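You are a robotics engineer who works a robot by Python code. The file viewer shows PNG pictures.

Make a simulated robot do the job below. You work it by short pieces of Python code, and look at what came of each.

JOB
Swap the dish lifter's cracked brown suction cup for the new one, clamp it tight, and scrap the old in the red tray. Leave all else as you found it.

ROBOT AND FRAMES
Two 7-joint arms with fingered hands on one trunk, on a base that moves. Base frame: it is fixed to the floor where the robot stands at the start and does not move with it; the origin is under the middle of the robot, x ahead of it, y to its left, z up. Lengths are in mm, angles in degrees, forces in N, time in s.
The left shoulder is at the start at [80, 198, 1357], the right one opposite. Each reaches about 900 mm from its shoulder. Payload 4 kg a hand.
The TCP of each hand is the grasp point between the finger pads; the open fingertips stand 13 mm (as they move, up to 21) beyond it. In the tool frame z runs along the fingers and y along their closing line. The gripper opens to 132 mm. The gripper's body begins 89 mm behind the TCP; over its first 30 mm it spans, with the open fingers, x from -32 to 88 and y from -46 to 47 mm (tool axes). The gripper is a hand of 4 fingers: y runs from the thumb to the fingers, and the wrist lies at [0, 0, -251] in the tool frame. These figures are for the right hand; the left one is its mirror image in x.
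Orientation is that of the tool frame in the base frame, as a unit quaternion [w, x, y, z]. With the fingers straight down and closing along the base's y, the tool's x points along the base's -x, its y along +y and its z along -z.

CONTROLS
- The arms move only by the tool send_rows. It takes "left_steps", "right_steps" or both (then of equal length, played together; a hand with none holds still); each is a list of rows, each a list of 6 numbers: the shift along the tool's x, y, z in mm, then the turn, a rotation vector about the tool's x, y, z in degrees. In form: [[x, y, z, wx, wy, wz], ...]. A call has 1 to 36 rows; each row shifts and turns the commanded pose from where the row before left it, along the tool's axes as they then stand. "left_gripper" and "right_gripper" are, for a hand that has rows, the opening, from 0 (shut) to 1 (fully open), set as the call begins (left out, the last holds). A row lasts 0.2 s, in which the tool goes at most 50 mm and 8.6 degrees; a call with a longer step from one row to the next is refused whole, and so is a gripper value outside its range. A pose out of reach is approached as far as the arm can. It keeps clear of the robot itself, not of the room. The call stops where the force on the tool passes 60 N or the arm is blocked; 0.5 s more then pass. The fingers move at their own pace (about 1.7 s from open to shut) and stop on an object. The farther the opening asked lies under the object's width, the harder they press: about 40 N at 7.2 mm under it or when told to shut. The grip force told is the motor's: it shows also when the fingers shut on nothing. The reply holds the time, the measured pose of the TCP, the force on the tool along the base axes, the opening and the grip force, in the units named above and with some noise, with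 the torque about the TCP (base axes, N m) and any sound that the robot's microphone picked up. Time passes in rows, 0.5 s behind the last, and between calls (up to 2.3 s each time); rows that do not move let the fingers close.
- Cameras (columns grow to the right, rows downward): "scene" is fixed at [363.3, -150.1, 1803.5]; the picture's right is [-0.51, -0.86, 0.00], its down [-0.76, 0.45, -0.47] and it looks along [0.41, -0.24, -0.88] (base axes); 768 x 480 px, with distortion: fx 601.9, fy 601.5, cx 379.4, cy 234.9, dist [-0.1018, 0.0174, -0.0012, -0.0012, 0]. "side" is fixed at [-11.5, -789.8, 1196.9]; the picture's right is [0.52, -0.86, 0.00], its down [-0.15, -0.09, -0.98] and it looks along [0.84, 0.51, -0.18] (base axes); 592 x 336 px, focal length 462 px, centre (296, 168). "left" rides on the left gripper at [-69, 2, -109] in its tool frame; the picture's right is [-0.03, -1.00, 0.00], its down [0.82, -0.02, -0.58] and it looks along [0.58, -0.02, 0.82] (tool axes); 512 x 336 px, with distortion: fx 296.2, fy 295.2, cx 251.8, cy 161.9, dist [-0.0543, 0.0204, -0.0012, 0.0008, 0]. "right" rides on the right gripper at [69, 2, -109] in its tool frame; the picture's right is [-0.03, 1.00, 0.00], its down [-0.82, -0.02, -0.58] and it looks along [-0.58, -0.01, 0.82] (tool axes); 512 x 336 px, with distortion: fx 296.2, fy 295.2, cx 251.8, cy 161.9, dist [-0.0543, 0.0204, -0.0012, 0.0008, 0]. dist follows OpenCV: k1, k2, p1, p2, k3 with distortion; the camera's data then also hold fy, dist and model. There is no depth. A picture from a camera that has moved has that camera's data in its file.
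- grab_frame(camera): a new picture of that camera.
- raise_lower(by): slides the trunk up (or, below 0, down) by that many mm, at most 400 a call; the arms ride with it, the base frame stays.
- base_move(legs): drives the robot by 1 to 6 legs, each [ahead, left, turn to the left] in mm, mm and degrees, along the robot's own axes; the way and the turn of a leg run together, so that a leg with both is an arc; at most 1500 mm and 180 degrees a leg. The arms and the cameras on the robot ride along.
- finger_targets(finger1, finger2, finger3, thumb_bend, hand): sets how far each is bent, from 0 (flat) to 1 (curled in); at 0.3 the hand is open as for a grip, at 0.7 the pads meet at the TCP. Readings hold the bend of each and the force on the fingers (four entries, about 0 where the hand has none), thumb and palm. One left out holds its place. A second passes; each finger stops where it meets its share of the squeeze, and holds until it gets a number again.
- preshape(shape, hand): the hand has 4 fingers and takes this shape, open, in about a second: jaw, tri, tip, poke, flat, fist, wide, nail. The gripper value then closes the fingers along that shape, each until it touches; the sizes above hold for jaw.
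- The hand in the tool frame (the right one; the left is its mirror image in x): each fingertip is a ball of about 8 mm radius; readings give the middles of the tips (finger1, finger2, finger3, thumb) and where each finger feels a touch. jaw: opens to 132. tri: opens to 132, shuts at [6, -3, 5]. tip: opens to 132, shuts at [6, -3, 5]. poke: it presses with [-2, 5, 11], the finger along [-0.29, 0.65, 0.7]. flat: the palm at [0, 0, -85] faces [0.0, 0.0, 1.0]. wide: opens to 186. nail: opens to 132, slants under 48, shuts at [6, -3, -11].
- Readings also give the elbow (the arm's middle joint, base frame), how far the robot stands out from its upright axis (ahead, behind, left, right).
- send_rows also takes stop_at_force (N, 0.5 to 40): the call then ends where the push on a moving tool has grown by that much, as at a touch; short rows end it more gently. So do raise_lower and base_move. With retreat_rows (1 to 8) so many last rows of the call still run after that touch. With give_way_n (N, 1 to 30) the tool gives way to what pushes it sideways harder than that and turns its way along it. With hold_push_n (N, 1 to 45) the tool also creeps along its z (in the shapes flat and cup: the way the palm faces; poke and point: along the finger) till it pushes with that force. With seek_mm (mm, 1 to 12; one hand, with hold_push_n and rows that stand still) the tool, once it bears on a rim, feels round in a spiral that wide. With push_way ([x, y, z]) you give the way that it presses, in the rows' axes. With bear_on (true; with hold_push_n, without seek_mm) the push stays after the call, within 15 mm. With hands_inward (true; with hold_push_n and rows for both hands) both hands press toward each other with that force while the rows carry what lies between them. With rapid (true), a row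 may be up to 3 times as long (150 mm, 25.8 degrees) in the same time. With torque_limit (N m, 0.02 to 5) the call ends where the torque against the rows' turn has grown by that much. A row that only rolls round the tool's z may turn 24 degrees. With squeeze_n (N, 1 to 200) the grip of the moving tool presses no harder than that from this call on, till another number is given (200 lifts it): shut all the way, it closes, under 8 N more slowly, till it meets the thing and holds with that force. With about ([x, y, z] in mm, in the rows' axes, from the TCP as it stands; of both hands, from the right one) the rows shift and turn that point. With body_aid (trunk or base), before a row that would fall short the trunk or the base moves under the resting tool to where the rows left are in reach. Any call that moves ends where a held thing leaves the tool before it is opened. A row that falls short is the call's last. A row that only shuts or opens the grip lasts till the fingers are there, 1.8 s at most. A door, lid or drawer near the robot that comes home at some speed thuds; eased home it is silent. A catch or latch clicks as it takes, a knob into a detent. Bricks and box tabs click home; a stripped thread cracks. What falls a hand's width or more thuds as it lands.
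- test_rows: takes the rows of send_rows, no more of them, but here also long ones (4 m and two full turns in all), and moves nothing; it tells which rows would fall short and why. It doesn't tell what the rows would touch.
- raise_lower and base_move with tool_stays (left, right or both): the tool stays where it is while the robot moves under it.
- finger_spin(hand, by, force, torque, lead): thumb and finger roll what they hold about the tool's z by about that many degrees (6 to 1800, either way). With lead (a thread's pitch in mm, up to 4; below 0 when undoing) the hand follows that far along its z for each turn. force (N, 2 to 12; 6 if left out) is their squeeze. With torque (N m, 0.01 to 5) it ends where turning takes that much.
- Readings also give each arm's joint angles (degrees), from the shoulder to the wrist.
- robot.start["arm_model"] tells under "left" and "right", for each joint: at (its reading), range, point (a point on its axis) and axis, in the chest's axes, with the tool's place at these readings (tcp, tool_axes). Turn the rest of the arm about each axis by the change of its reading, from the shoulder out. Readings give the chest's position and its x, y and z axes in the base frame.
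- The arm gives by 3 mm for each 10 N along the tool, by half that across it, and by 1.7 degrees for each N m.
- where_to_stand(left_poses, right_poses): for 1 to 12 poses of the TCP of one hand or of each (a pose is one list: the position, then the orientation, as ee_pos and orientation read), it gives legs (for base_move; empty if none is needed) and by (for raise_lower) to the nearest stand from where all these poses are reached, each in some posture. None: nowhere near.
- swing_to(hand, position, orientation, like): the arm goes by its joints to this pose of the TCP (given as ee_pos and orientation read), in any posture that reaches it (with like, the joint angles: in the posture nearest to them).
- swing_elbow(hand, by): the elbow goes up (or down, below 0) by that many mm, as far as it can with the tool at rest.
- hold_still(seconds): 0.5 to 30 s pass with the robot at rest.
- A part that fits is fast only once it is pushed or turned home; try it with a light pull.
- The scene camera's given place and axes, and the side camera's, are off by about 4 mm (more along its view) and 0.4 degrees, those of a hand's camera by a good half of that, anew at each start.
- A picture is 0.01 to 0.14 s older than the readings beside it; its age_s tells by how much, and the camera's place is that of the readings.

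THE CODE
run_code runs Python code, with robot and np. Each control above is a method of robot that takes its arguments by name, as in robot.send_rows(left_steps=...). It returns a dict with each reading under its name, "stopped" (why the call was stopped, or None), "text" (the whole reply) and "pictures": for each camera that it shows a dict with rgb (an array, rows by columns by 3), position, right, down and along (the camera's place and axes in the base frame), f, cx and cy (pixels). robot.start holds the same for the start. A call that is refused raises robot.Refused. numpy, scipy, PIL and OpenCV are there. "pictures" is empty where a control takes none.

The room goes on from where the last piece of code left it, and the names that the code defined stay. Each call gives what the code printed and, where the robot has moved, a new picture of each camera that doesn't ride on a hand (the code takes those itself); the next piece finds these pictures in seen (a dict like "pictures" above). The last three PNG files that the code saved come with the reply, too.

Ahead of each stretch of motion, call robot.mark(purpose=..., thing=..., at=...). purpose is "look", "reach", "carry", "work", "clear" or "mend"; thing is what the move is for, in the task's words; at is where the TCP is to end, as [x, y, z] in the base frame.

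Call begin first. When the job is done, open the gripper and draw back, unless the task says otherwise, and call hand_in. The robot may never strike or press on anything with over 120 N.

Request:
begin()

```text
The code runs in /workdir/runs/start0.
time_s: 0.0
left_ee_pos: [594.3, -58.2, 1022.6]
left_orientation: [-0.001, 0.0, 1.0, 0.001]
left_force: [-0.1, 0.1, -0.1]
left_wrist_torque: [-0.04, 0.0, 0.0]
left_gripper_width: 131.9
left_finger_force: 0.0
left_shape: jaw
left_bend: [0.3, 0.3, 0.3, 0.3]
left_finger forces: [0.1, 0.1, 0.0, 0.0, 0.1, 0.1]
left_fingertips: [[-17.9, 73.8, 4.8], [18.0, 74.4, 5.0], [19.0, -73.9, 5.3], [-18.7, -73.8, 4.6]]
left_joint angles: [-26.4, 47.7, 6.4, 62.1, 112.4, 156.7, -131.1]
left_elbow: [330.2, 72.0, 1176.8]
right_ee_pos: [354.3, -395.0, 1022.9]
right_orientation: [0.001, 0.0, 1.0, -0.001]
right_force: [-1.1, 0.0, -0.4]
right_wrist_torque: [0.01, 0.03, 0.0]
right_gripper_width: 131.6
right_finger_force: 0.1
right_shape: jaw
right_bend: [0.3, 0.3, 0.3, 0.3]
right_finger forces: [0.0, 0.1, 0.0, 0.1, 0.0, 0.1]
right_fingertips: [[18.1, 74.4, 4.6], [-18.0, 74.2, 5.0], [-17.7, -73.9, 5.6], [17.9, -74.3, 4.3]]
right_joint angles: [35.8, -40.6, 95.3, 63.7, 105.9, 163.9, -20.0]
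right_elbow: [120.2, -224.6, 1162.6]
trunk travel left (down, up): [-767.0, 73.0]
robot x, y, heading: [-1.5, 2.1, -0.0]
stands out: [689.0, 275.0, 287.0, 478.0]
chest position: [2.8, -1.5, 1356.6]
chest axes: [[1.0, 0.0, -0.0023], [0.0, 1.0, 0.0012], [0.0023, -0.0012, 1.0]]
at 0 s; pictures: scene, side
```

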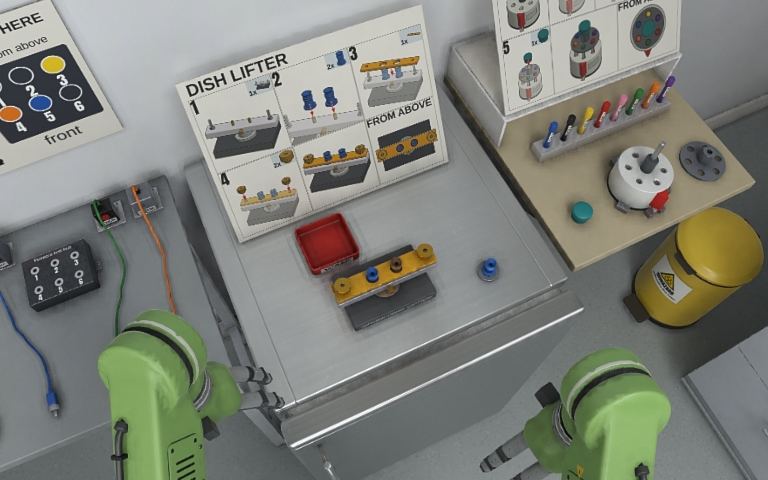

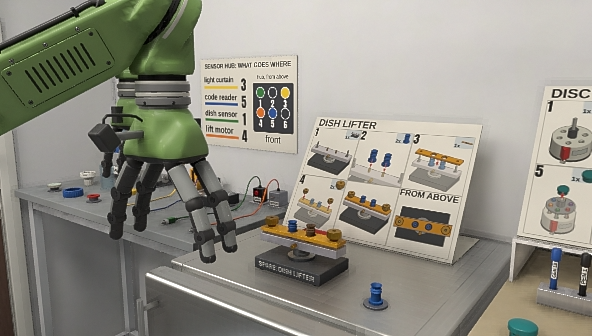

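```python
from PIL import Image
import cv2, json
print(robot.start.keys())
def save(img,name,box=None,s=1):
    im=Image.fromarray(img)
    if box: im=im.crop(box)
    im=im.resize((int(im.width*s),int(im.height*s)),Image.LANCZOS)
    im.save(name)
P=robot.start['pictures']
for k,v in P.items(): print(k,{a:b for a,b in v.items() if a!='rgb'})
save(P['scene']['rgb'],'a.png',(170,0,460,250),4)
save(P['scene']['rgb'],'b.png',(280,200,520,345),5)
save(P['side']['rgb'],'c.png',(240,110,490,325),5)
print(robot.start['arm_model'])
```

```text
dict_keys(['stopped', 'text', 'time_s', 'left_ee_pos', 'left_orientation', 'left_force', 'left_wrist_torque', 'left_gripper_width', 'left_finger_force', 'left_shape', 'left_bend', 'left_finger forces', 'left_fingertips', 'left_joint angles', 'left_elbow', 'right_ee_pos', 'right_orientation', 'right_force', 'right_wrist_torque', 'right_gripper_width', 'right_finger_force', 'right_shape', 'right_bend', 'right_finger forces', 'right_fingertips', 'right_joint angles', 'right_elbow', 'trunk travel left (down, up)', 'robot x, y, heading', 'stands out', 'chest position', 'chest axes', 'pictures', 'arm_model'])
scene {'position': array([ 363.3, -150.1, 1803.5]), 'right': array([-0.5087, -0.861 ,  0.    ]), 'down': array([-0.7578,  0.4477, -0.4747]), 'along': array([ 0.4087, -0.2415, -0.8801]), 'f': 601.9, 'cx': 379.4, 'cy': 234.9, 'fy': 601.5, 'dist': array([-0.1018,  0.0174, -0.0012, -0.0012,  0.    ]), 'model': 'radial', 'age_s': 0.029}
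right {'position': array([ 285.8, -392.3, 1131.3]), 'right': array([ 0.0257,  0.9997, -0.0014]), 'down': array([ 0.8148, -0.0202,  0.5793]), 'along': array([ 0.5791, -0.016 , -0.8151]), 'f': 296.2, 'cx': 251.8, 'cy': 161.9, 'fy': 295.2, 'dist': array([-0.0543,  0.0204, -0.0012,  0.0008,  0.    ]), 'model': 'radial', 'age_s': 0.027}
left {'position': array([ 663.7,  -56.9, 1133.3]), 'right': array([ 2.730e-02, -9.997e-01, -8.000e-04]), 'down': array([-0.8153, -0.0228,  0.5785]), 'along': array([-0.5784, -0.0152, -0.8157]), 'f': 296.2, 'cx': 251.8, 'cy': 161.9, 'fy': 295.2, 'dist': array([-0.0543,  0.0204, -0.0012,  0.0008,  0.    ]), 'model': 'radial', 'age_s': 0.039}
side {'position': array([ -11.5, -789.8, 1196.9]), 'right': array([ 0.5151, -0.8571,  0.    ]), 'down': array([-0.1537, -0.0923, -0.9838]), 'along': array([ 0.8432,  0.5068, -0.1793]), 'f': 461.6, 'cx': 296.0, 'cy': 168.0, 'age_s': 0.03}
{'left': {'at': [-26.43, 47.65, 6.36, 62.06, 112.42, 156.65, -131.13], 'range': [[-107.0, 107.0], [-66.0, 124.0], [-26.0, 95.0], [2.0, 147.0], [-164.0, 164.0], [-164.0, 164.0], [-172.0, 172.0]], 'point': [[76.7, 199.3, 100.1], [76.9, 199.2, 0.1], [188.3, 143.8, -112.7], [329.1, 73.8, -181.9], [421.8, 27.7, -171.1], [588.5, -55.1, -79.4], [588.7, -55.2, -149.4]], 'axis': [[-0.0023, 0.0012, 1.0], [-0.4451, -0.8955, 0.0001], [-0.4451, -0.8955, 0.0001], [-0.4451, -0.8955, 0.0001], [-0.8034, 0.3993, -0.4418], [-0.5715, 0.6529, 0.4972], [-0.0036, 0.0014, 1.0]], 'slides': [False, False, False, False, False, False, False], 'tcp': [589.4, -55.5, -330.8], 'tool_axes': [[-1.0, -0.0001, -0.0036], [-0.0001, 1.0, -0.0014], [0.0036, -0.0014, -1.0]]}, 'right': {'at': [35.83, -40.64, 95.3, 63.66, 105.85, 163.88, -20.0], 'range': [[-107.0, 107.0], [-66.0, 124.0], [-26.0, 95.0], [2.0, 147.0],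 [-164.0, 164.0], [-164.0, 164.0], [-172.0, 172.0]], 'point': [[76.7, -195.8, 100.6], [76.9, -195.9, 0.6], [-11.5, -132.0, -127.2], [116.6, -224.5, -194.5], [200.1, -284.8, -179.7], [348.0, -391.6, -80.8], [348.5, -391.9, -150.8]], 'axis': [[0.0023, -0.0012, -1.0], [-0.5854, -0.8107, -0.0004], [-0.5854, -0.8107, -0.0004], [-0.5854, -0.8107, -0.0004], [0.7126, -0.5148, 0.4766], [0.8169, -0.2979, -0.4939], [0.0065, -0.0034, -1.0]], 'slides': [False, False, False, False, False, False, False], 'tcp': [349.6, -392.5, -332.1], 'tool_axes': [[-1.0, 0.0001, -0.0065], [0.0001, 1.0, -0.0034], [0.0065, -0.0034, -1.0]]}}
at 0 s; pictures: a.png, b.png, c.png
```

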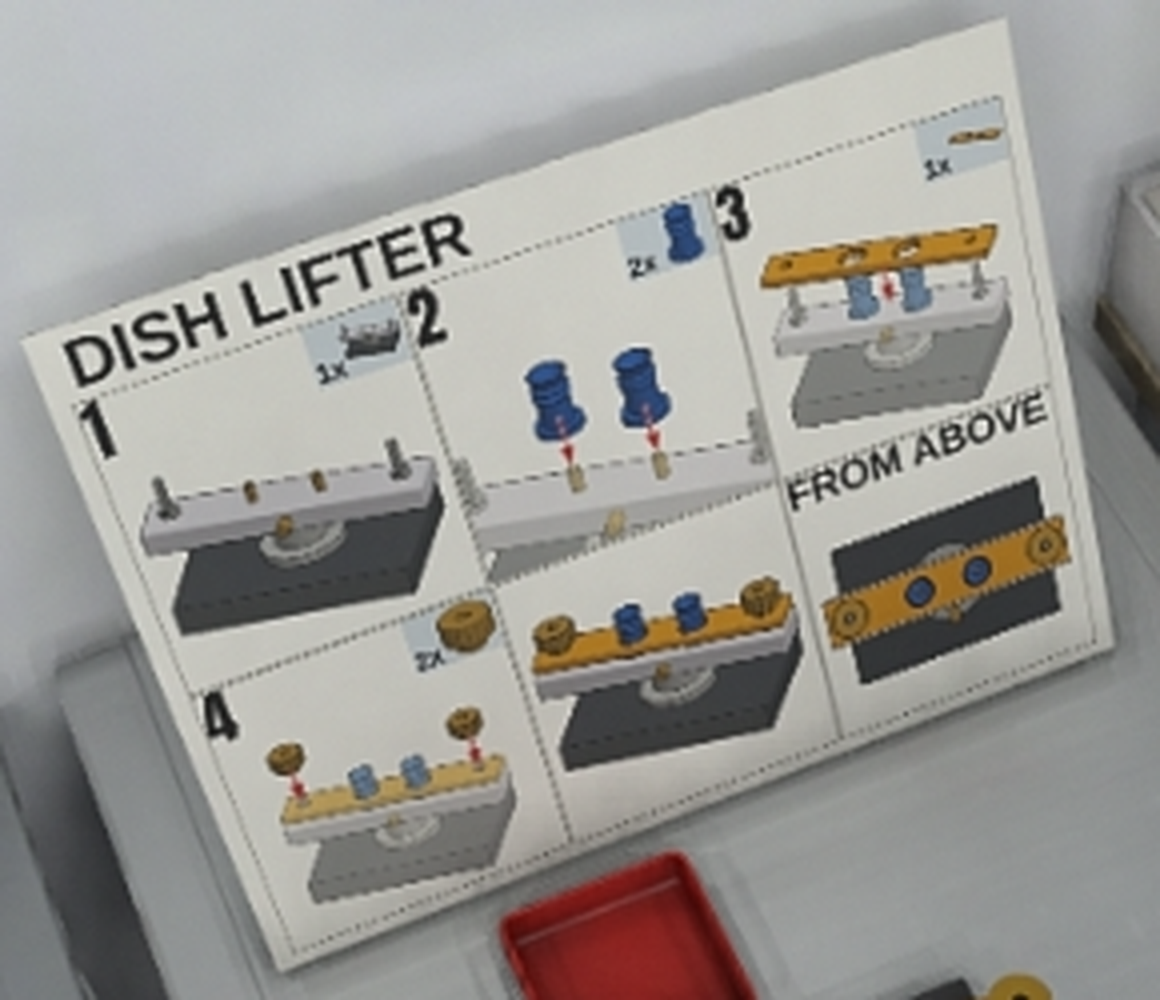

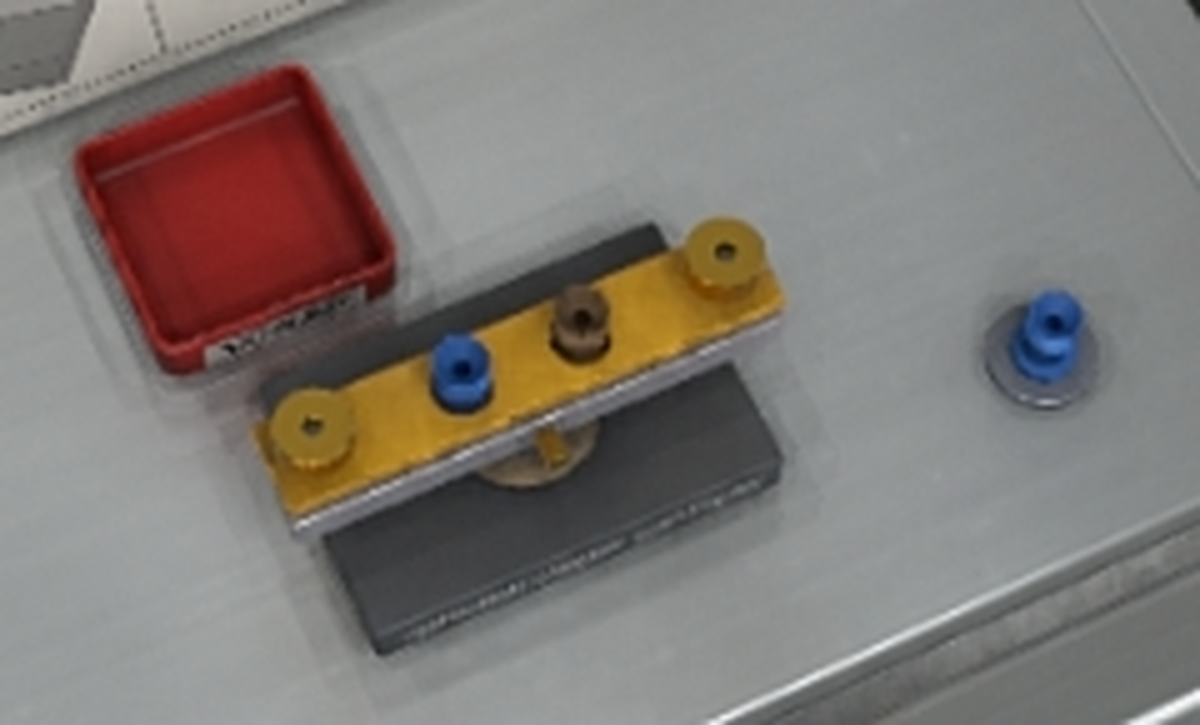

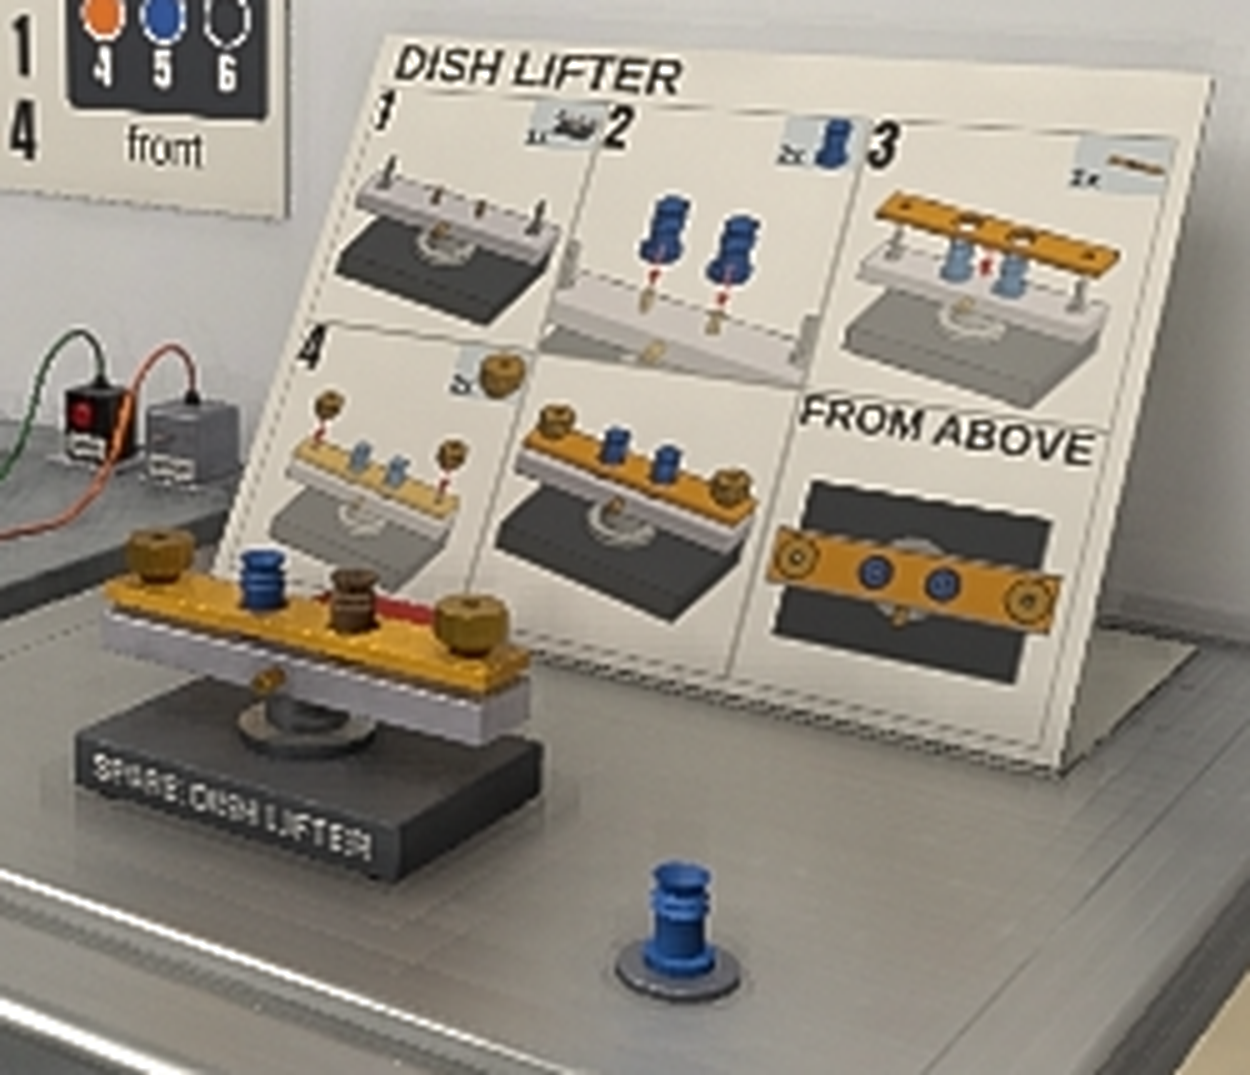

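```python
def grab(cam,n=1):
    ims=[]
    for i in range(n):
        r=robot.grab_frame(camera=cam)
        p=r['pictures'][cam]
        ims.append(p['rgb'].astype(np.float32))
    p=dict(p); p['rgb']=np.clip(np.mean(ims,0),0,255).astype(np.uint8)
    return p
S=grab('scene',8); D=grab('side',8)
save(np.vstack([grab('left')['rgb'],grab('right')['rgb']]),'a.png',None,1.5)
save(S['rgb'],'b.png',(320,230,450,340),9)
save(D['rgb'],'c.png',(250,205,400,320),8)
r=robot.grab_frame(camera='scene'); print(r.keys(), r['text'])
```

```text
dict_keys(['stopped', 'text', 'taken', 'pictures']) taken
at 0 s; pictures: a.png, b.png, c.png
```

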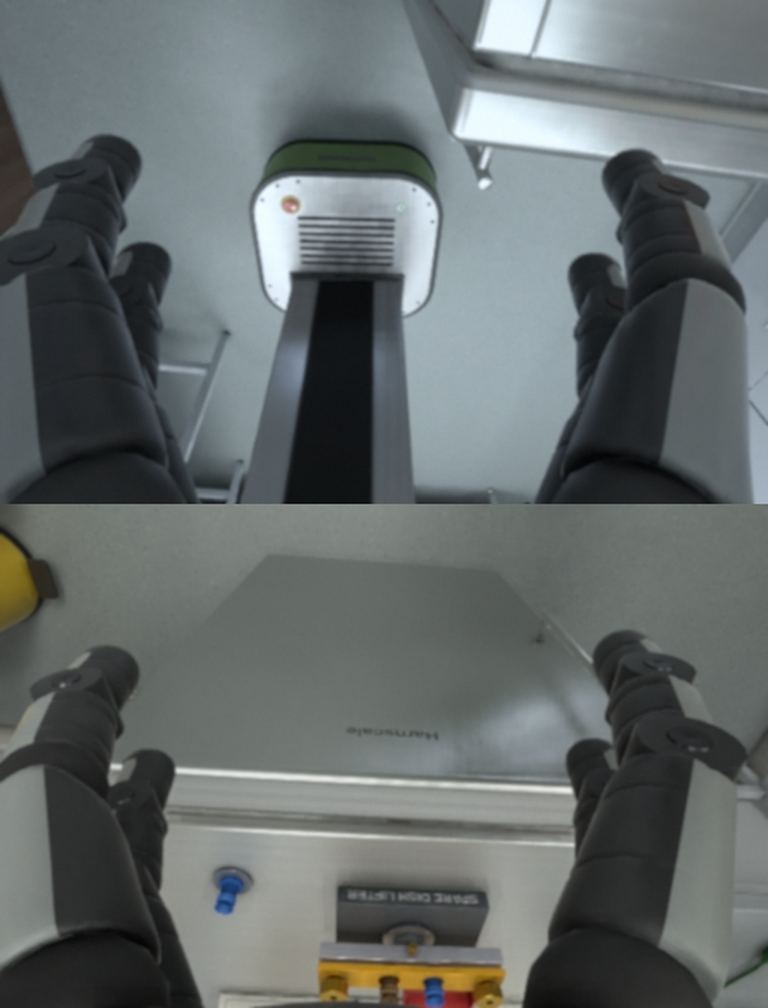

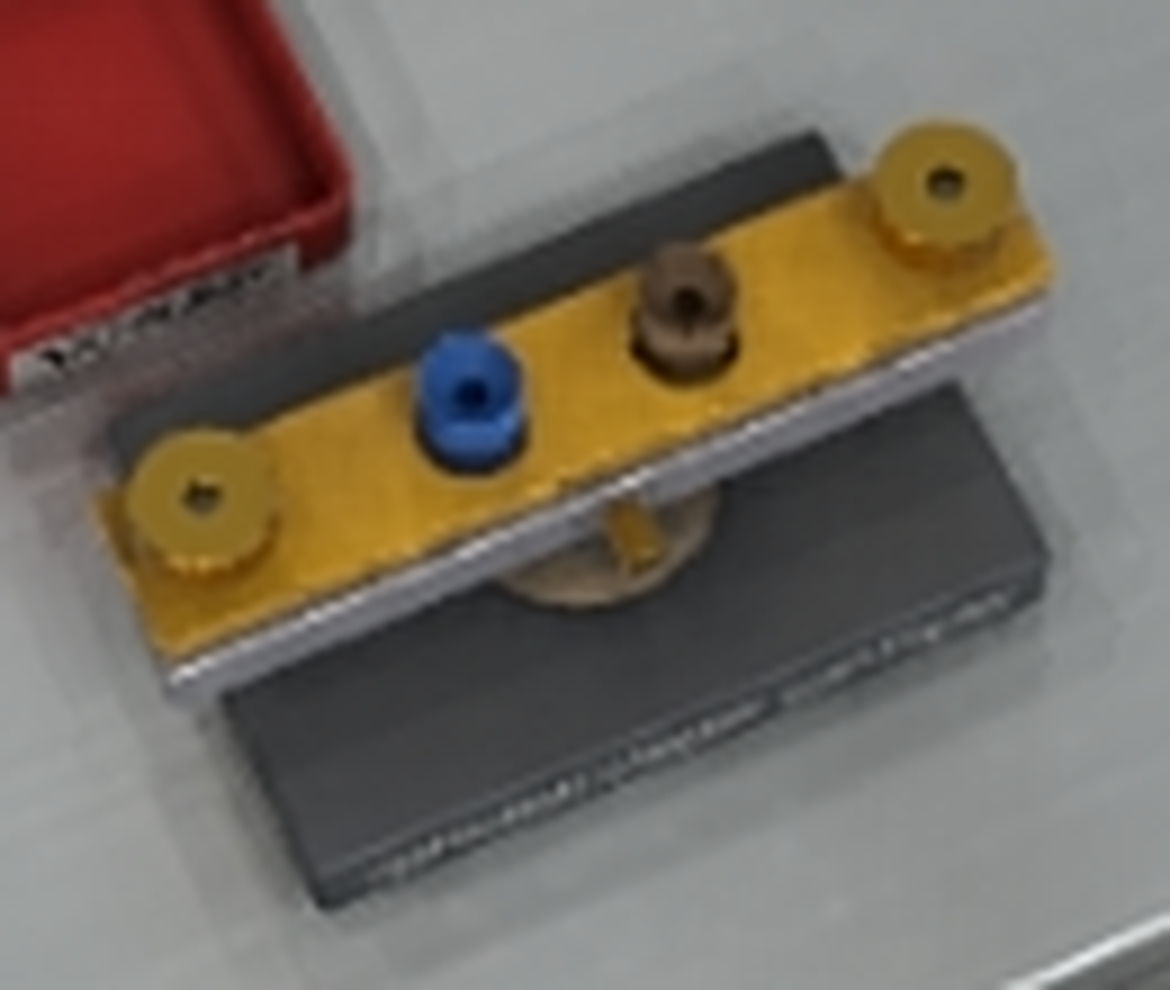

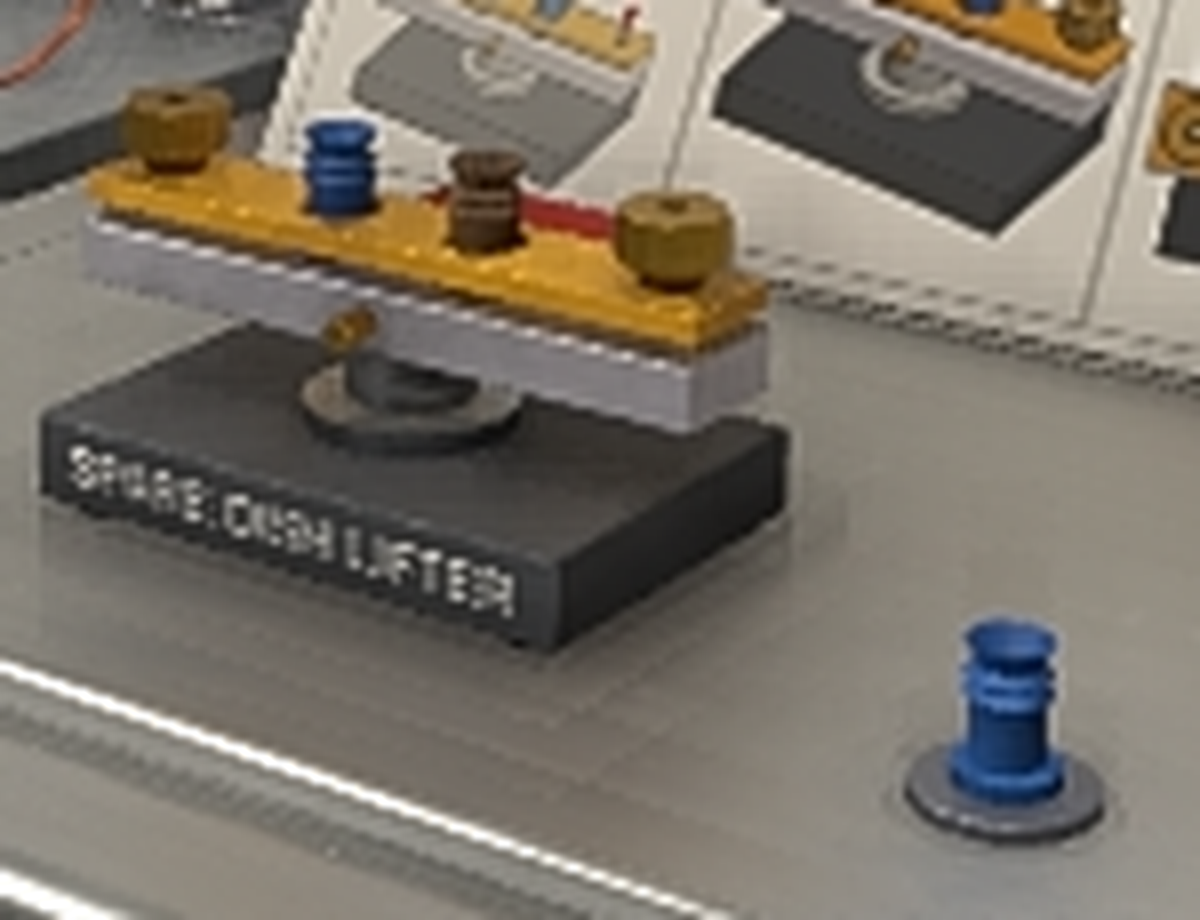

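```python
def Kd(p):
    K=np.array([[p['f'],0,p['cx']],[0,p.get('fy',p['f']),p['cy']],[0,0,1.]])
    return K,np.array(p.get('dist',np.zeros(5)),float)
def Rm(p): return np.array([p['right'],p['down'],p['along']],float)
def ray(p,uv):
    K,d=Kd(p)
    x=cv2.undistortPoints(np.array([[uv]],float),K,d)[0,0]
    v=Rm(p).T@np.array([x[0],x[1],1.]); return np.array(p['position'],float),v/np.linalg.norm(v)
def proj(p,X):
    K,d=Kd(p); X=np.atleast_2d(np.array(X,float))
    c=(X-p['position'])@Rm(p).T
    return cv2.projectPoints(c,np.zeros(3),np.zeros(3),K,d)[0][:,0]
def tri(*obs):
    A=np.zeros((3,3));b=np.zeros(3);rs=[ray(p,uv) for p,uv in obs]
    for o,v in rs:
        M=np.eye(3)-np.outer(v,v);A+=M;b+=M@o
    X=np.linalg.solve(A,b)
    return X,[round(float(np.linalg.norm(np.cross(X-o,v))),1) for o,v in rs]
def onz(p,uv,z):
    o,v=ray(p,uv); return o+v*(z-o[2])/v[2]
def c2(X,Y,x0,y0,s): return (x0+X/s-0.5,y0+Y/s-0.5)
np.set_printoptions(precision=1,suppress=True)
sc=lambda X,Y:c2(X,Y,320,230,9); sd=lambda X,Y:c2(X,Y,250,205,8)
pts={'nutL':(sc(201,495),sd(176,97)),'nutR':(sc(945,183),sd(675,205)),'blue':(sc(470,385),sd(341,128)),'brown':(sc(687,292),sd(488,160)),
'new':(c2(1054,317,280,200,5),sd(1011,633)),'plateFR':(sc(1052,275),sd(697,322)),'plateFL':(sc(165,650),sd(88,182)),'baseFRtop':(sc(1047,555),sd(556,568)),'baseFLtop':(sc(312,878),sd(42,418)),'baseFRbot':(sc(1040,595),sd(553,650)),
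'disc':(c2(1042,353,280,200,5),sd(1005,786))}
for k,(a,b) in pts.items(): print(k,*tri((S,a),(D,b)))
R0=grab('right',6)
save(R0['rgb'],'a.png',(120,220,360,336),5)
save(S['rgb'],'b.png',(450,240,530,300),12)
```

```text
nutL [ 719.8 -292.7  937.7] [0.8, 0.8]
nutR [ 705.4 -437.3  937.9] [1.0, 1.0]
blue [ 714.  -343.7  938.9] [1.2, 1.2]
brown [ 710.3 -386.1  938.7] [1.3, 1.3]
new [ 649.8 -540.2  880.8] [1.7, 1.7]
plateFR [ 687.9 -451.   918. ] [1.6, 1.6]
plateFL [ 705.4 -276.1  917. ] [0.6, 0.6]
baseFRtop [ 656.7 -434.1  868.9] [0.6, 0.6]
baseFLtop [ 671.9 -284.9  868.2] [1.1, 1.1]
baseFRbot [ 656.2 -434.   850.1] [0.5, 0.5]
disc [ 649.8 -540.9  848.5] [0.6, 0.6]
at 0 s; pictures: a.png, b.png
```

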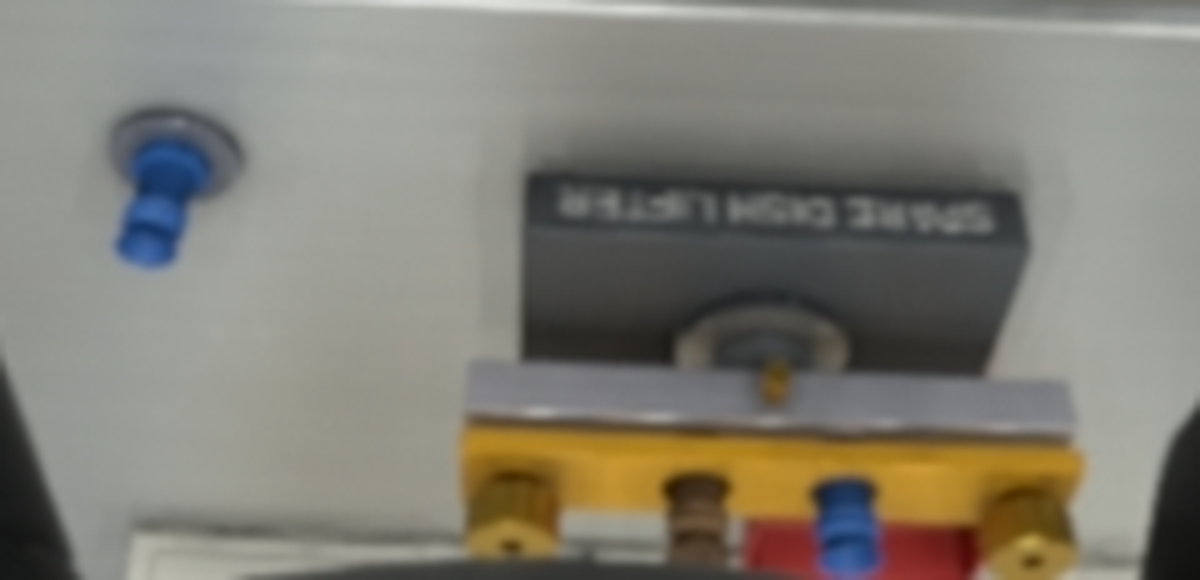

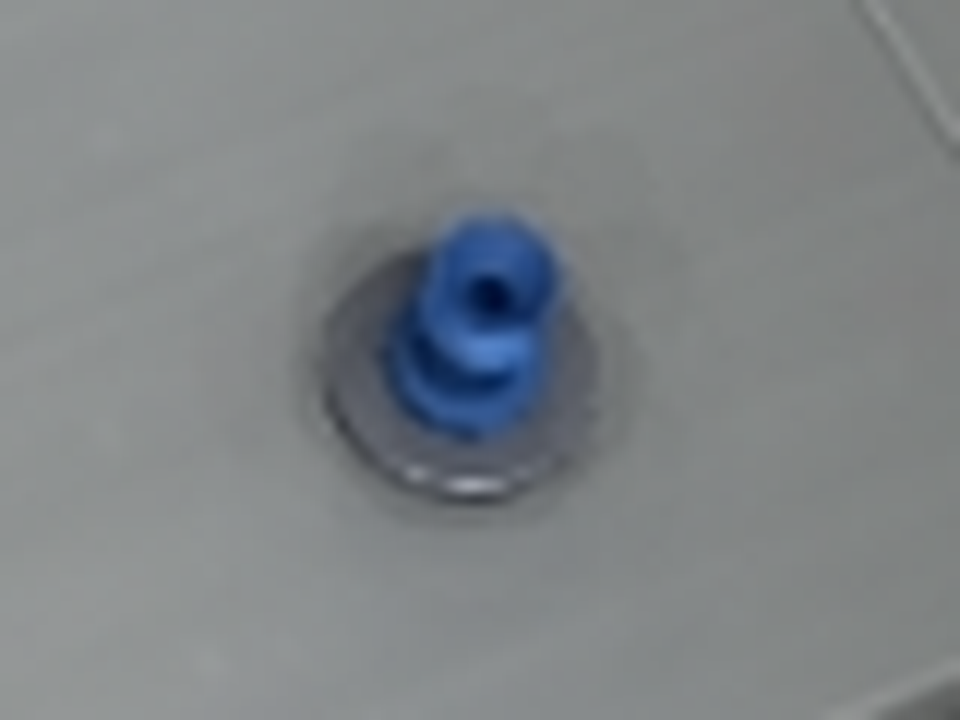

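```python
print('table edge', [onz(S,uv,845) for uv in [(583,307),(296,447),(283,422),(566,281),(287,406),(185,166),(445,85)]])
print('card bottom',[onz(S,uv,845) for uv in [(241,242),(448,162)]])
print('card topR',tri((S,(421,4)),(D,(482.5,124))),'topL',tri((S,(176,85)),(D,(317,117))),'botR',tri((S,(448,162)),(D,(452,264))))
for z in (865,872):
  print('tray rim',z,[onz(S,c2(X,Y,280,200,5),z) for X,Y in [(75,155),(298,62),(398,262),(165,358)]])
print('tray floor',[onz(S,c2(X,Y,280,200,5),847) for X,Y in [(100,183),(300,100)]])
print('side table',[onz(S,uv,800) for uv in [(575,268),(755,183)]], [onz(S,uv,760) for uv in [(0,468),(240,375)]])
print('bin',onz(S,(718,245),450),onz(S,(632,305),0), 'box', onz(S,(683,378),0),onz(S,(683,378),400),onz(S,(683,378),800))
L0=grab('left',4)
print('base front',onz(L0,(230,95),40),onz(L0,(230,116),240),onz(L0,(170,150),240),onz(L0,(294,150),240))
print('dw bottom',onz(R0,(178,35),80),onz(R0,(332,46),80))
save(S['rgb'],'a.png',None,1.7); save(D['rgb'],'b.png',None,2); save(R0['rgb'],'c.png',None,2)
```

```text
table edge [array([ 508.2, -643.3,  845. ]), array([ 553.8, -113.7,  845. ]), array([ 598.1, -113.6,  845. ]), array([ 562.2, -648.5,  845. ]), array([ 617.4, -130.4,  845. ]), array([1132.7, -164.3,  845. ]), array([1047.2, -714.9,  845. ])]
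card bottom [array([ 922.9, -190.4,  845. ]), array([ 879.2, -609.7,  845. ])]
card topR (array([1027.4, -624.2, 1113. ]), [0.8, 0.8]) topL (array([1070.6, -204.2, 1110.3]), [0.2, 0.2]) botR (array([ 878.2, -609.6,  849. ]), [1.8, 1.8])
tray rim 865 [array([ 883.7, -281.9,  865. ]), array([ 876.9, -368.9,  865. ]), array([ 788.1, -360. ,  865. ]), array([ 796.7, -272.7,  865. ])]
tray rim 872 [array([ 879.8, -280.9,  872. ]), array([ 873.1, -367.3,  872. ]), array([ 784.9, -358.4,  872. ]), array([ 793.4, -271.8,  872. ])]
tray floor [array([ 878.7, -287.1,  847. ]), array([ 872.3, -366. ,  847. ])]
side table [array([ 583.6, -703.4,  800. ]), array([  536.8, -1160.1,   800. ])] [array([786.7, 351. , 760. ]), array([730.6, -81.2, 760. ])]
bin [  513.7 -1270.2   450. ] [  556.2 -1223.2     0. ] box [  283.7 -1200.8     0. ] [ 301.3 -967.8  400. ] [ 319.  -734.7  800. ]
base front [207.4  16.7  40. ] [216.4   4.3 240. ] [ 74.8 223.3 240. ] [  87.1 -223.8  240. ]
dw bottom [ 501.1 -648.1   80. ] [ 550.6 -125.5   80. ]
at 0 s; pictures: a.png, b.png, c.png
```

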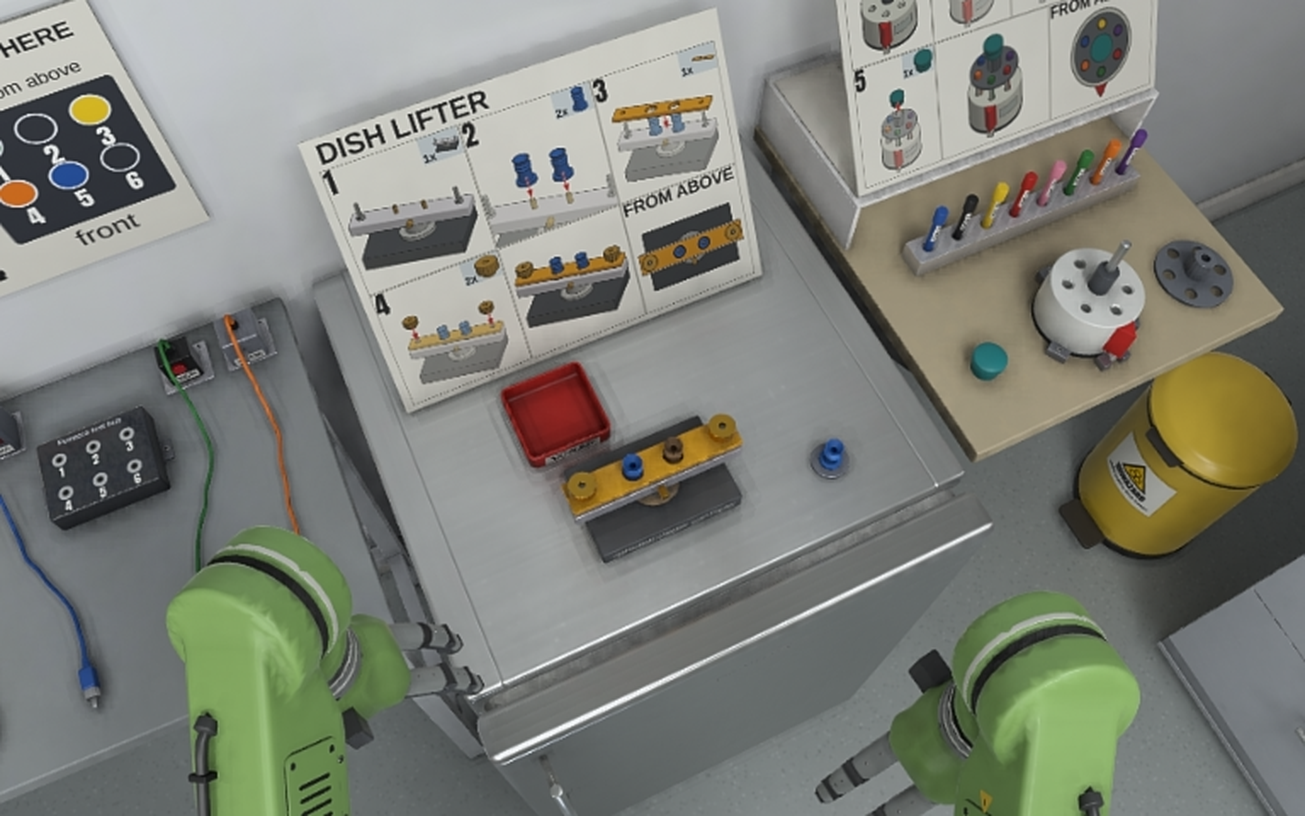

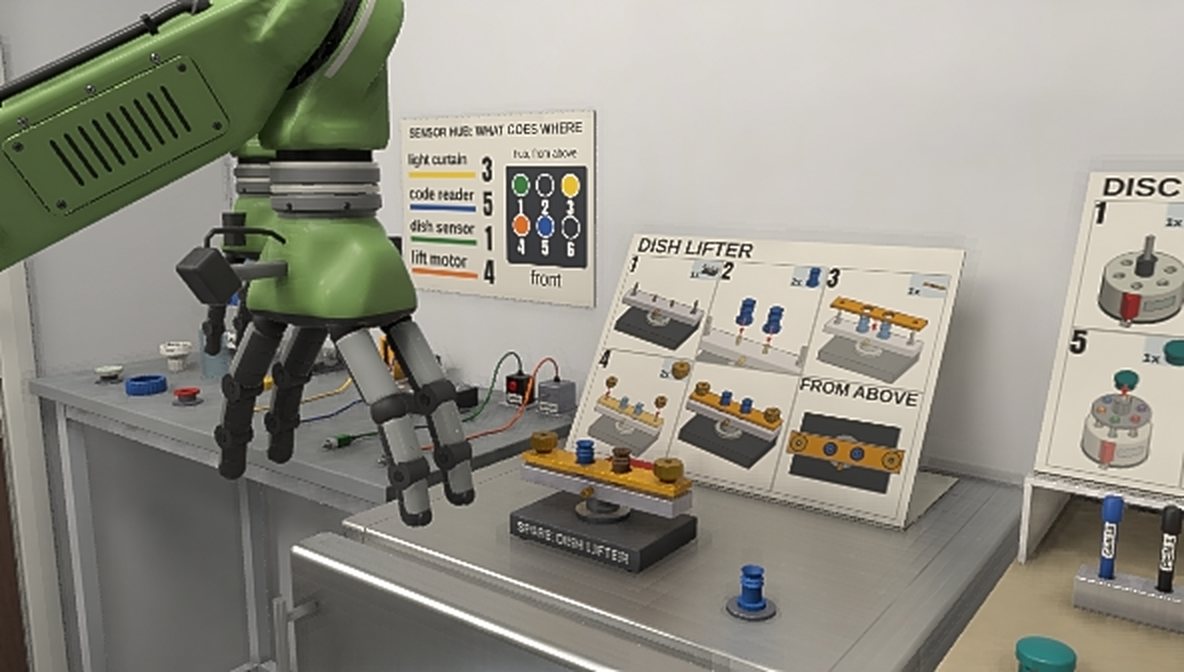

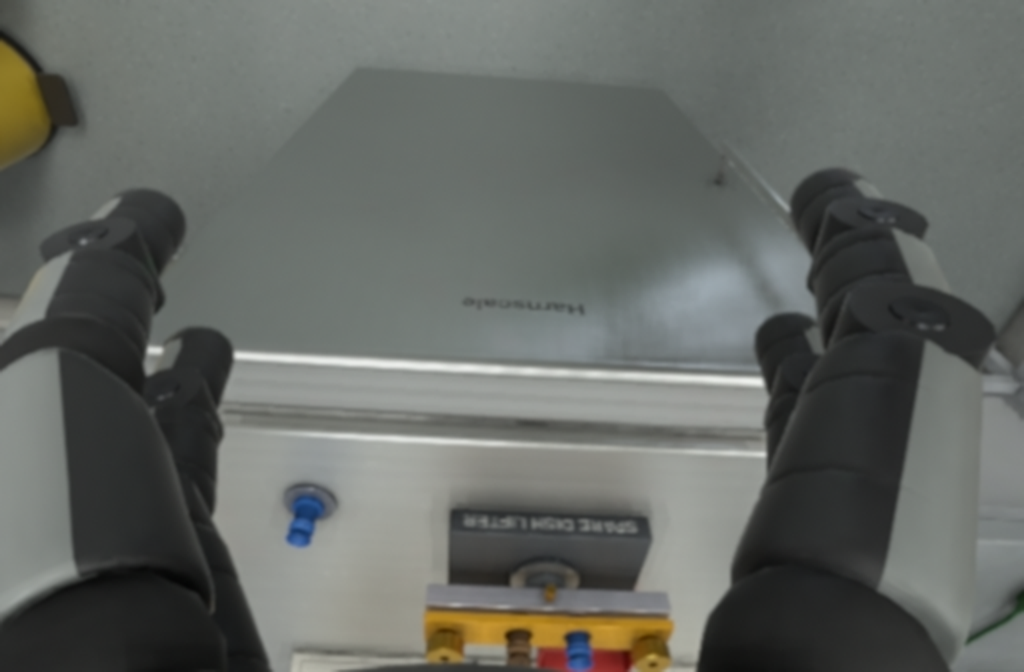

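```python
from scipy.spatial.transform import Rotation as Rot, Slerp
ST=dict(robot.start)
LOG=[]
def upd(r,show=True):
    global ST
    for k,v in r.items():
        if k not in('pictures',): ST[k]=v
    LOG.append({k:v for k,v in r.items() if k!='pictures'})
    if show: print(r['text'])
    return r
def q2R(q): return Rot.from_quat([q[1],q[2],q[3],q[0]]).as_matrix()
def R2q(R):
    q=Rot.from_matrix(R).as_quat(); return [q[3],q[0],q[1],q[2]]
def pose(h): return np.array(ST[h+'_ee_pos'],float),q2R(ST[h+'_orientation'])
robot.mark(purpose='reach',thing='left thumb nut of the dish lifter',at=[720,-293,936])
r=upd(robot.base_move(legs=[[190,-320,0]]),False); print(r['stopped'],r['pictures'].keys())
r=upd(robot.preshape(shape='tip',hand='left'))
L1=grab('left',6); R1=grab('right',6)
save(L1['rgb'],'a.png',None,2.4); save(R1['rgb'],'b.png',None,2)
```

```text
None dict_keys([])
time_s: 3.9
left_ee_pos: [782.2, -384.9, 1022.0]
left_orientation: [-0.001, 0.001, 1.0, 0.001]
left_force: [-0.2, 0.0, 0.1]
left_wrist_torque: [0.04, 0.01, 0.01]
left_gripper_width: 131.9
left_finger_force: 0.1
left_shape: tip
left_bend: [0.3, 0.3, 0.3, 0.3]
left_finger forces: [0.0, 0.0, 0.0, 0.0, 0.0, 0.1]
left_fingertips: [[-17.9, 73.8, 4.8], [18.0, 74.4, 5.0], [19.0, -73.9, 5.3], [-18.7, -73.8, 4.6]]
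left_joint angles: [-26.5, 47.7, 6.4, 62.0, 112.3, 156.8, -131.2]
left_elbow: [519.0, -254.8, 1177.6]
right_ee_pos: [541.3, -721.6, 1021.7]
right_orientation: [0.0, 0.001, 1.0, 0.0]
right_force: [0.4, -1.3, 0.3]
right_wrist_torque: [0.0, 0.03, 0.02]
right_gripper_width: 131.6
right_finger_force: 0.0
right_shape: jaw
right_bend: [0.3, 0.3, 0.3, 0.3]
right_finger forces: [0.0, 0.0, 0.0, 0.0, 0.0, 0.0]
right_fingertips: [[18.1, 74.4, 4.6], [-18.0, 74.2, 5.0], [-17.7, -73.9, 5.6], [17.9, -74.3, 4.3]]
right_joint angles: [35.8, -40.7, 95.5, 63.5, 105.8, 164.0, -20.0]
right_elbow: [307.8, -549.6, 1161.1]
trunk travel left (down, up): [-767.0, 73.0]
robot x, y, heading: [189.8, -327.9, -0.1]
stands out: [689.0, 275.0, 287.0, 477.0]
chest position: [191.4, -327.6, 1357.5]
chest axes: [[1.0, -0.0013, -0.0022], [0.0013, 1.0, 0.0011], [0.0022, -0.0011, 1.0]]
at 4 s; pictures: scene, side, a.png, b.png
```

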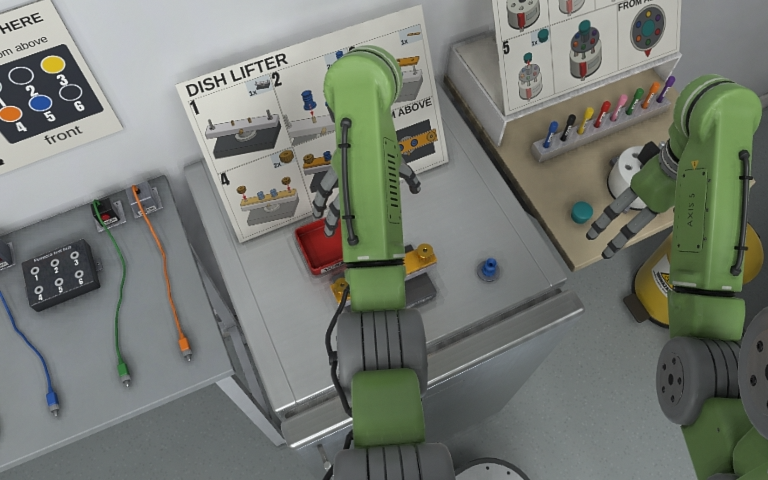

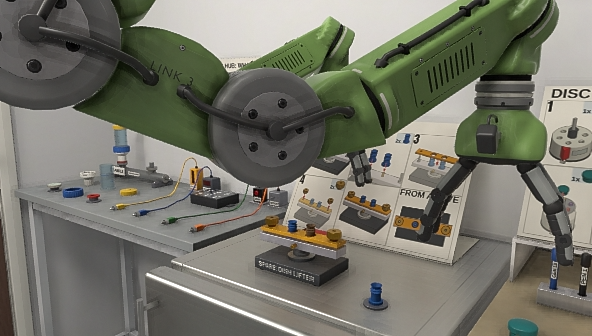

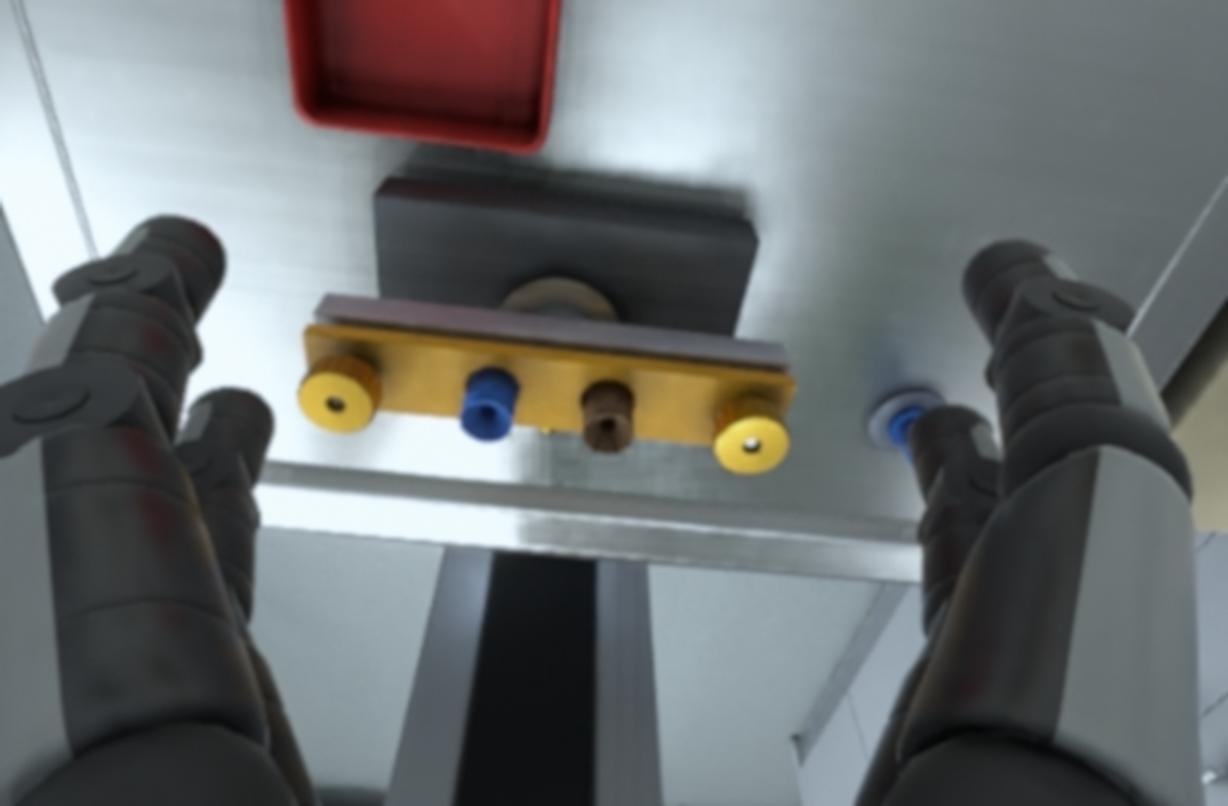

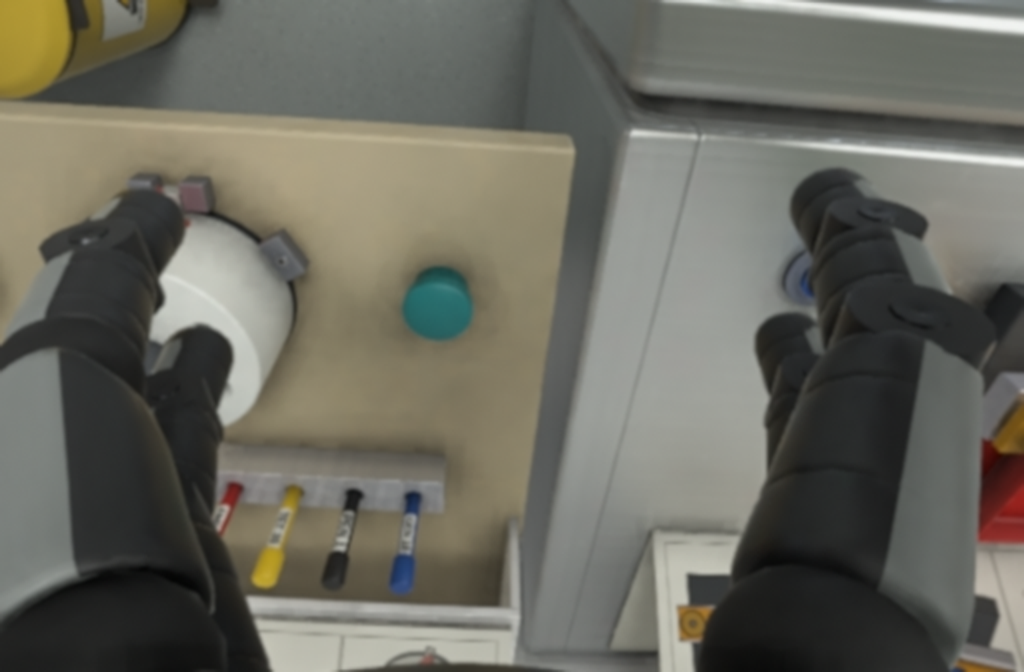

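```python
save(L1['rgb'],'a.png',(115,110,345,210),6)
l1=lambda X,Y:c2(X,Y,0,0,2.4)
pl={'nutL':l1(336,403),'nutR':l1(752,444),'blue':l1(486,418),'brown':l1(607,430)}
for k in pl:
    print(k,'L1 on z938',onz(L1,pl[k],938),'tri S,L',*tri((S,pts[k][0]),(L1,pl[k])),'tri D,L',*tri((D,pts[k][1]),(L1,pl[k])))
r0=lambda X,Y:c2(X,Y,120,220,5)
print(tri((R0,r0(1032,560)),(L1,pl['nutL'])),tri((R0,r0(513,548)),(L1,pl['nutR'])))
print(L1['position'],pose('left'))
def rows_for(p0,R0_,P,Rs):
    rows=[];p=p0;R=R0_
    for q,Q in zip(P,Rs):
        rows.append(list(map(float,np.r_[R.T@(q-p),np.degrees(Rot.from_matrix(R.T@Q).as_rotvec())])))
        p,R=q,Q
    return rows
def Rdown(yaw,tilt=None):
    R=Rot.from_euler('z',yaw,degrees=True).as_matrix()@np.diag([-1.,1,-1])
    if tilt is not None: R=Rot.from_rotvec(np.radians(tilt)).as_matrix()@R
    return R
RW=Rdown(84.3); print(RW)
def test(h,poses):
    p,R=pose(h)
    rows=rows_for(p,R,[np.array(a,float) for a,b in poses],[b for a,b in poses])
    print(robot.test_rows(**{h+'_steps':rows})['text'])
test('left',[([720,-293,980],RW),([720,-293,935],RW),([720,-293,980],RW),([690,-200,900],RW),([690,-200,860],RW),([712,-365,980],RW),([712,-365,920],RW),([680,-140,980],RW)])
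test('right',[([705,-437,980],RW),([705,-437,935],RW),([705,-437,980],RW),([720,-520,860],RW),([710,-386,980],RW),([710,-386,930],RW),([830,-325,960],RW),([830,-325,880],RW),([650,-540,960],RW),([650,-540,870],RW)])
```

```text
nutL L1 on z938 [ 706.7 -295.6  938. ] tri S,L [ 714.  -294.8  945.1] [4.5, 4.5] tri D,L [ 710.6 -298.6  942. ] [1.2, 1.2]
nutR L1 on z938 [ 692.2 -440.   938. ] tri S,L [ 700.9 -435.1  947.8] [2.0, 2.0] tri D,L [ 696.2 -440.7  941.7] [1.9, 1.9]
blue L1 on z938 [ 701.6 -346.6  938. ] tri S,L [ 709.2 -344.7  945.9] [3.7, 3.7] tri D,L [ 706.2 -348.6  942.8] [1.2, 1.2]
brown L1 on z938 [ 697.4 -388.5  938. ] tri S,L [ 705.6 -385.6  947.1] [2.8, 2.8] tri D,L [ 702.2 -390.   942.7] [1.8, 1.8]
(array([ 710.6, -299.8,  942.2]), [2.1, 2.1]) (array([ 695.5, -441. ,  942.6]), [2.2, 2.2])
[ 852.1 -384.3 1131.9] (array([ 782.2, -384.9, 1022. ]), array([[-1.,  0., -0.],
       [ 0.,  1.,  0.],
       [ 0.,  0., -1.]]))
[[-0.1 -1.   0. ]
 [-1.   0.1  0. ]
 [ 0.   0.  -1. ]]
every row is in reach
left fingertips at the last pose, as now bent (base frame): [[607.0, -114.0, 977.0], [603.0, -150.0, 977.0], [750.0, -165.0, 977.0], [754.0, -129.0, 977.0]]
right hand would fall short: row 1, 3, 5, 6, 7, 8, 9 (row 1: the arm would meet the other arm; short by 8.0 mm and 2.0 degrees; another posture of the arm reaches the last pose; with body_aid the robot looks for a place from which the rows are in reach)
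right fingertips at the last pose, as now bent (base frame): [[574.0, -550.0, 866.0], [578.0, -514.0, 866.0], [725.0, -529.0, 866.0], [722.0, -564.0, 867.0]]
at 4 s; pictures: scene, side, a.png
```

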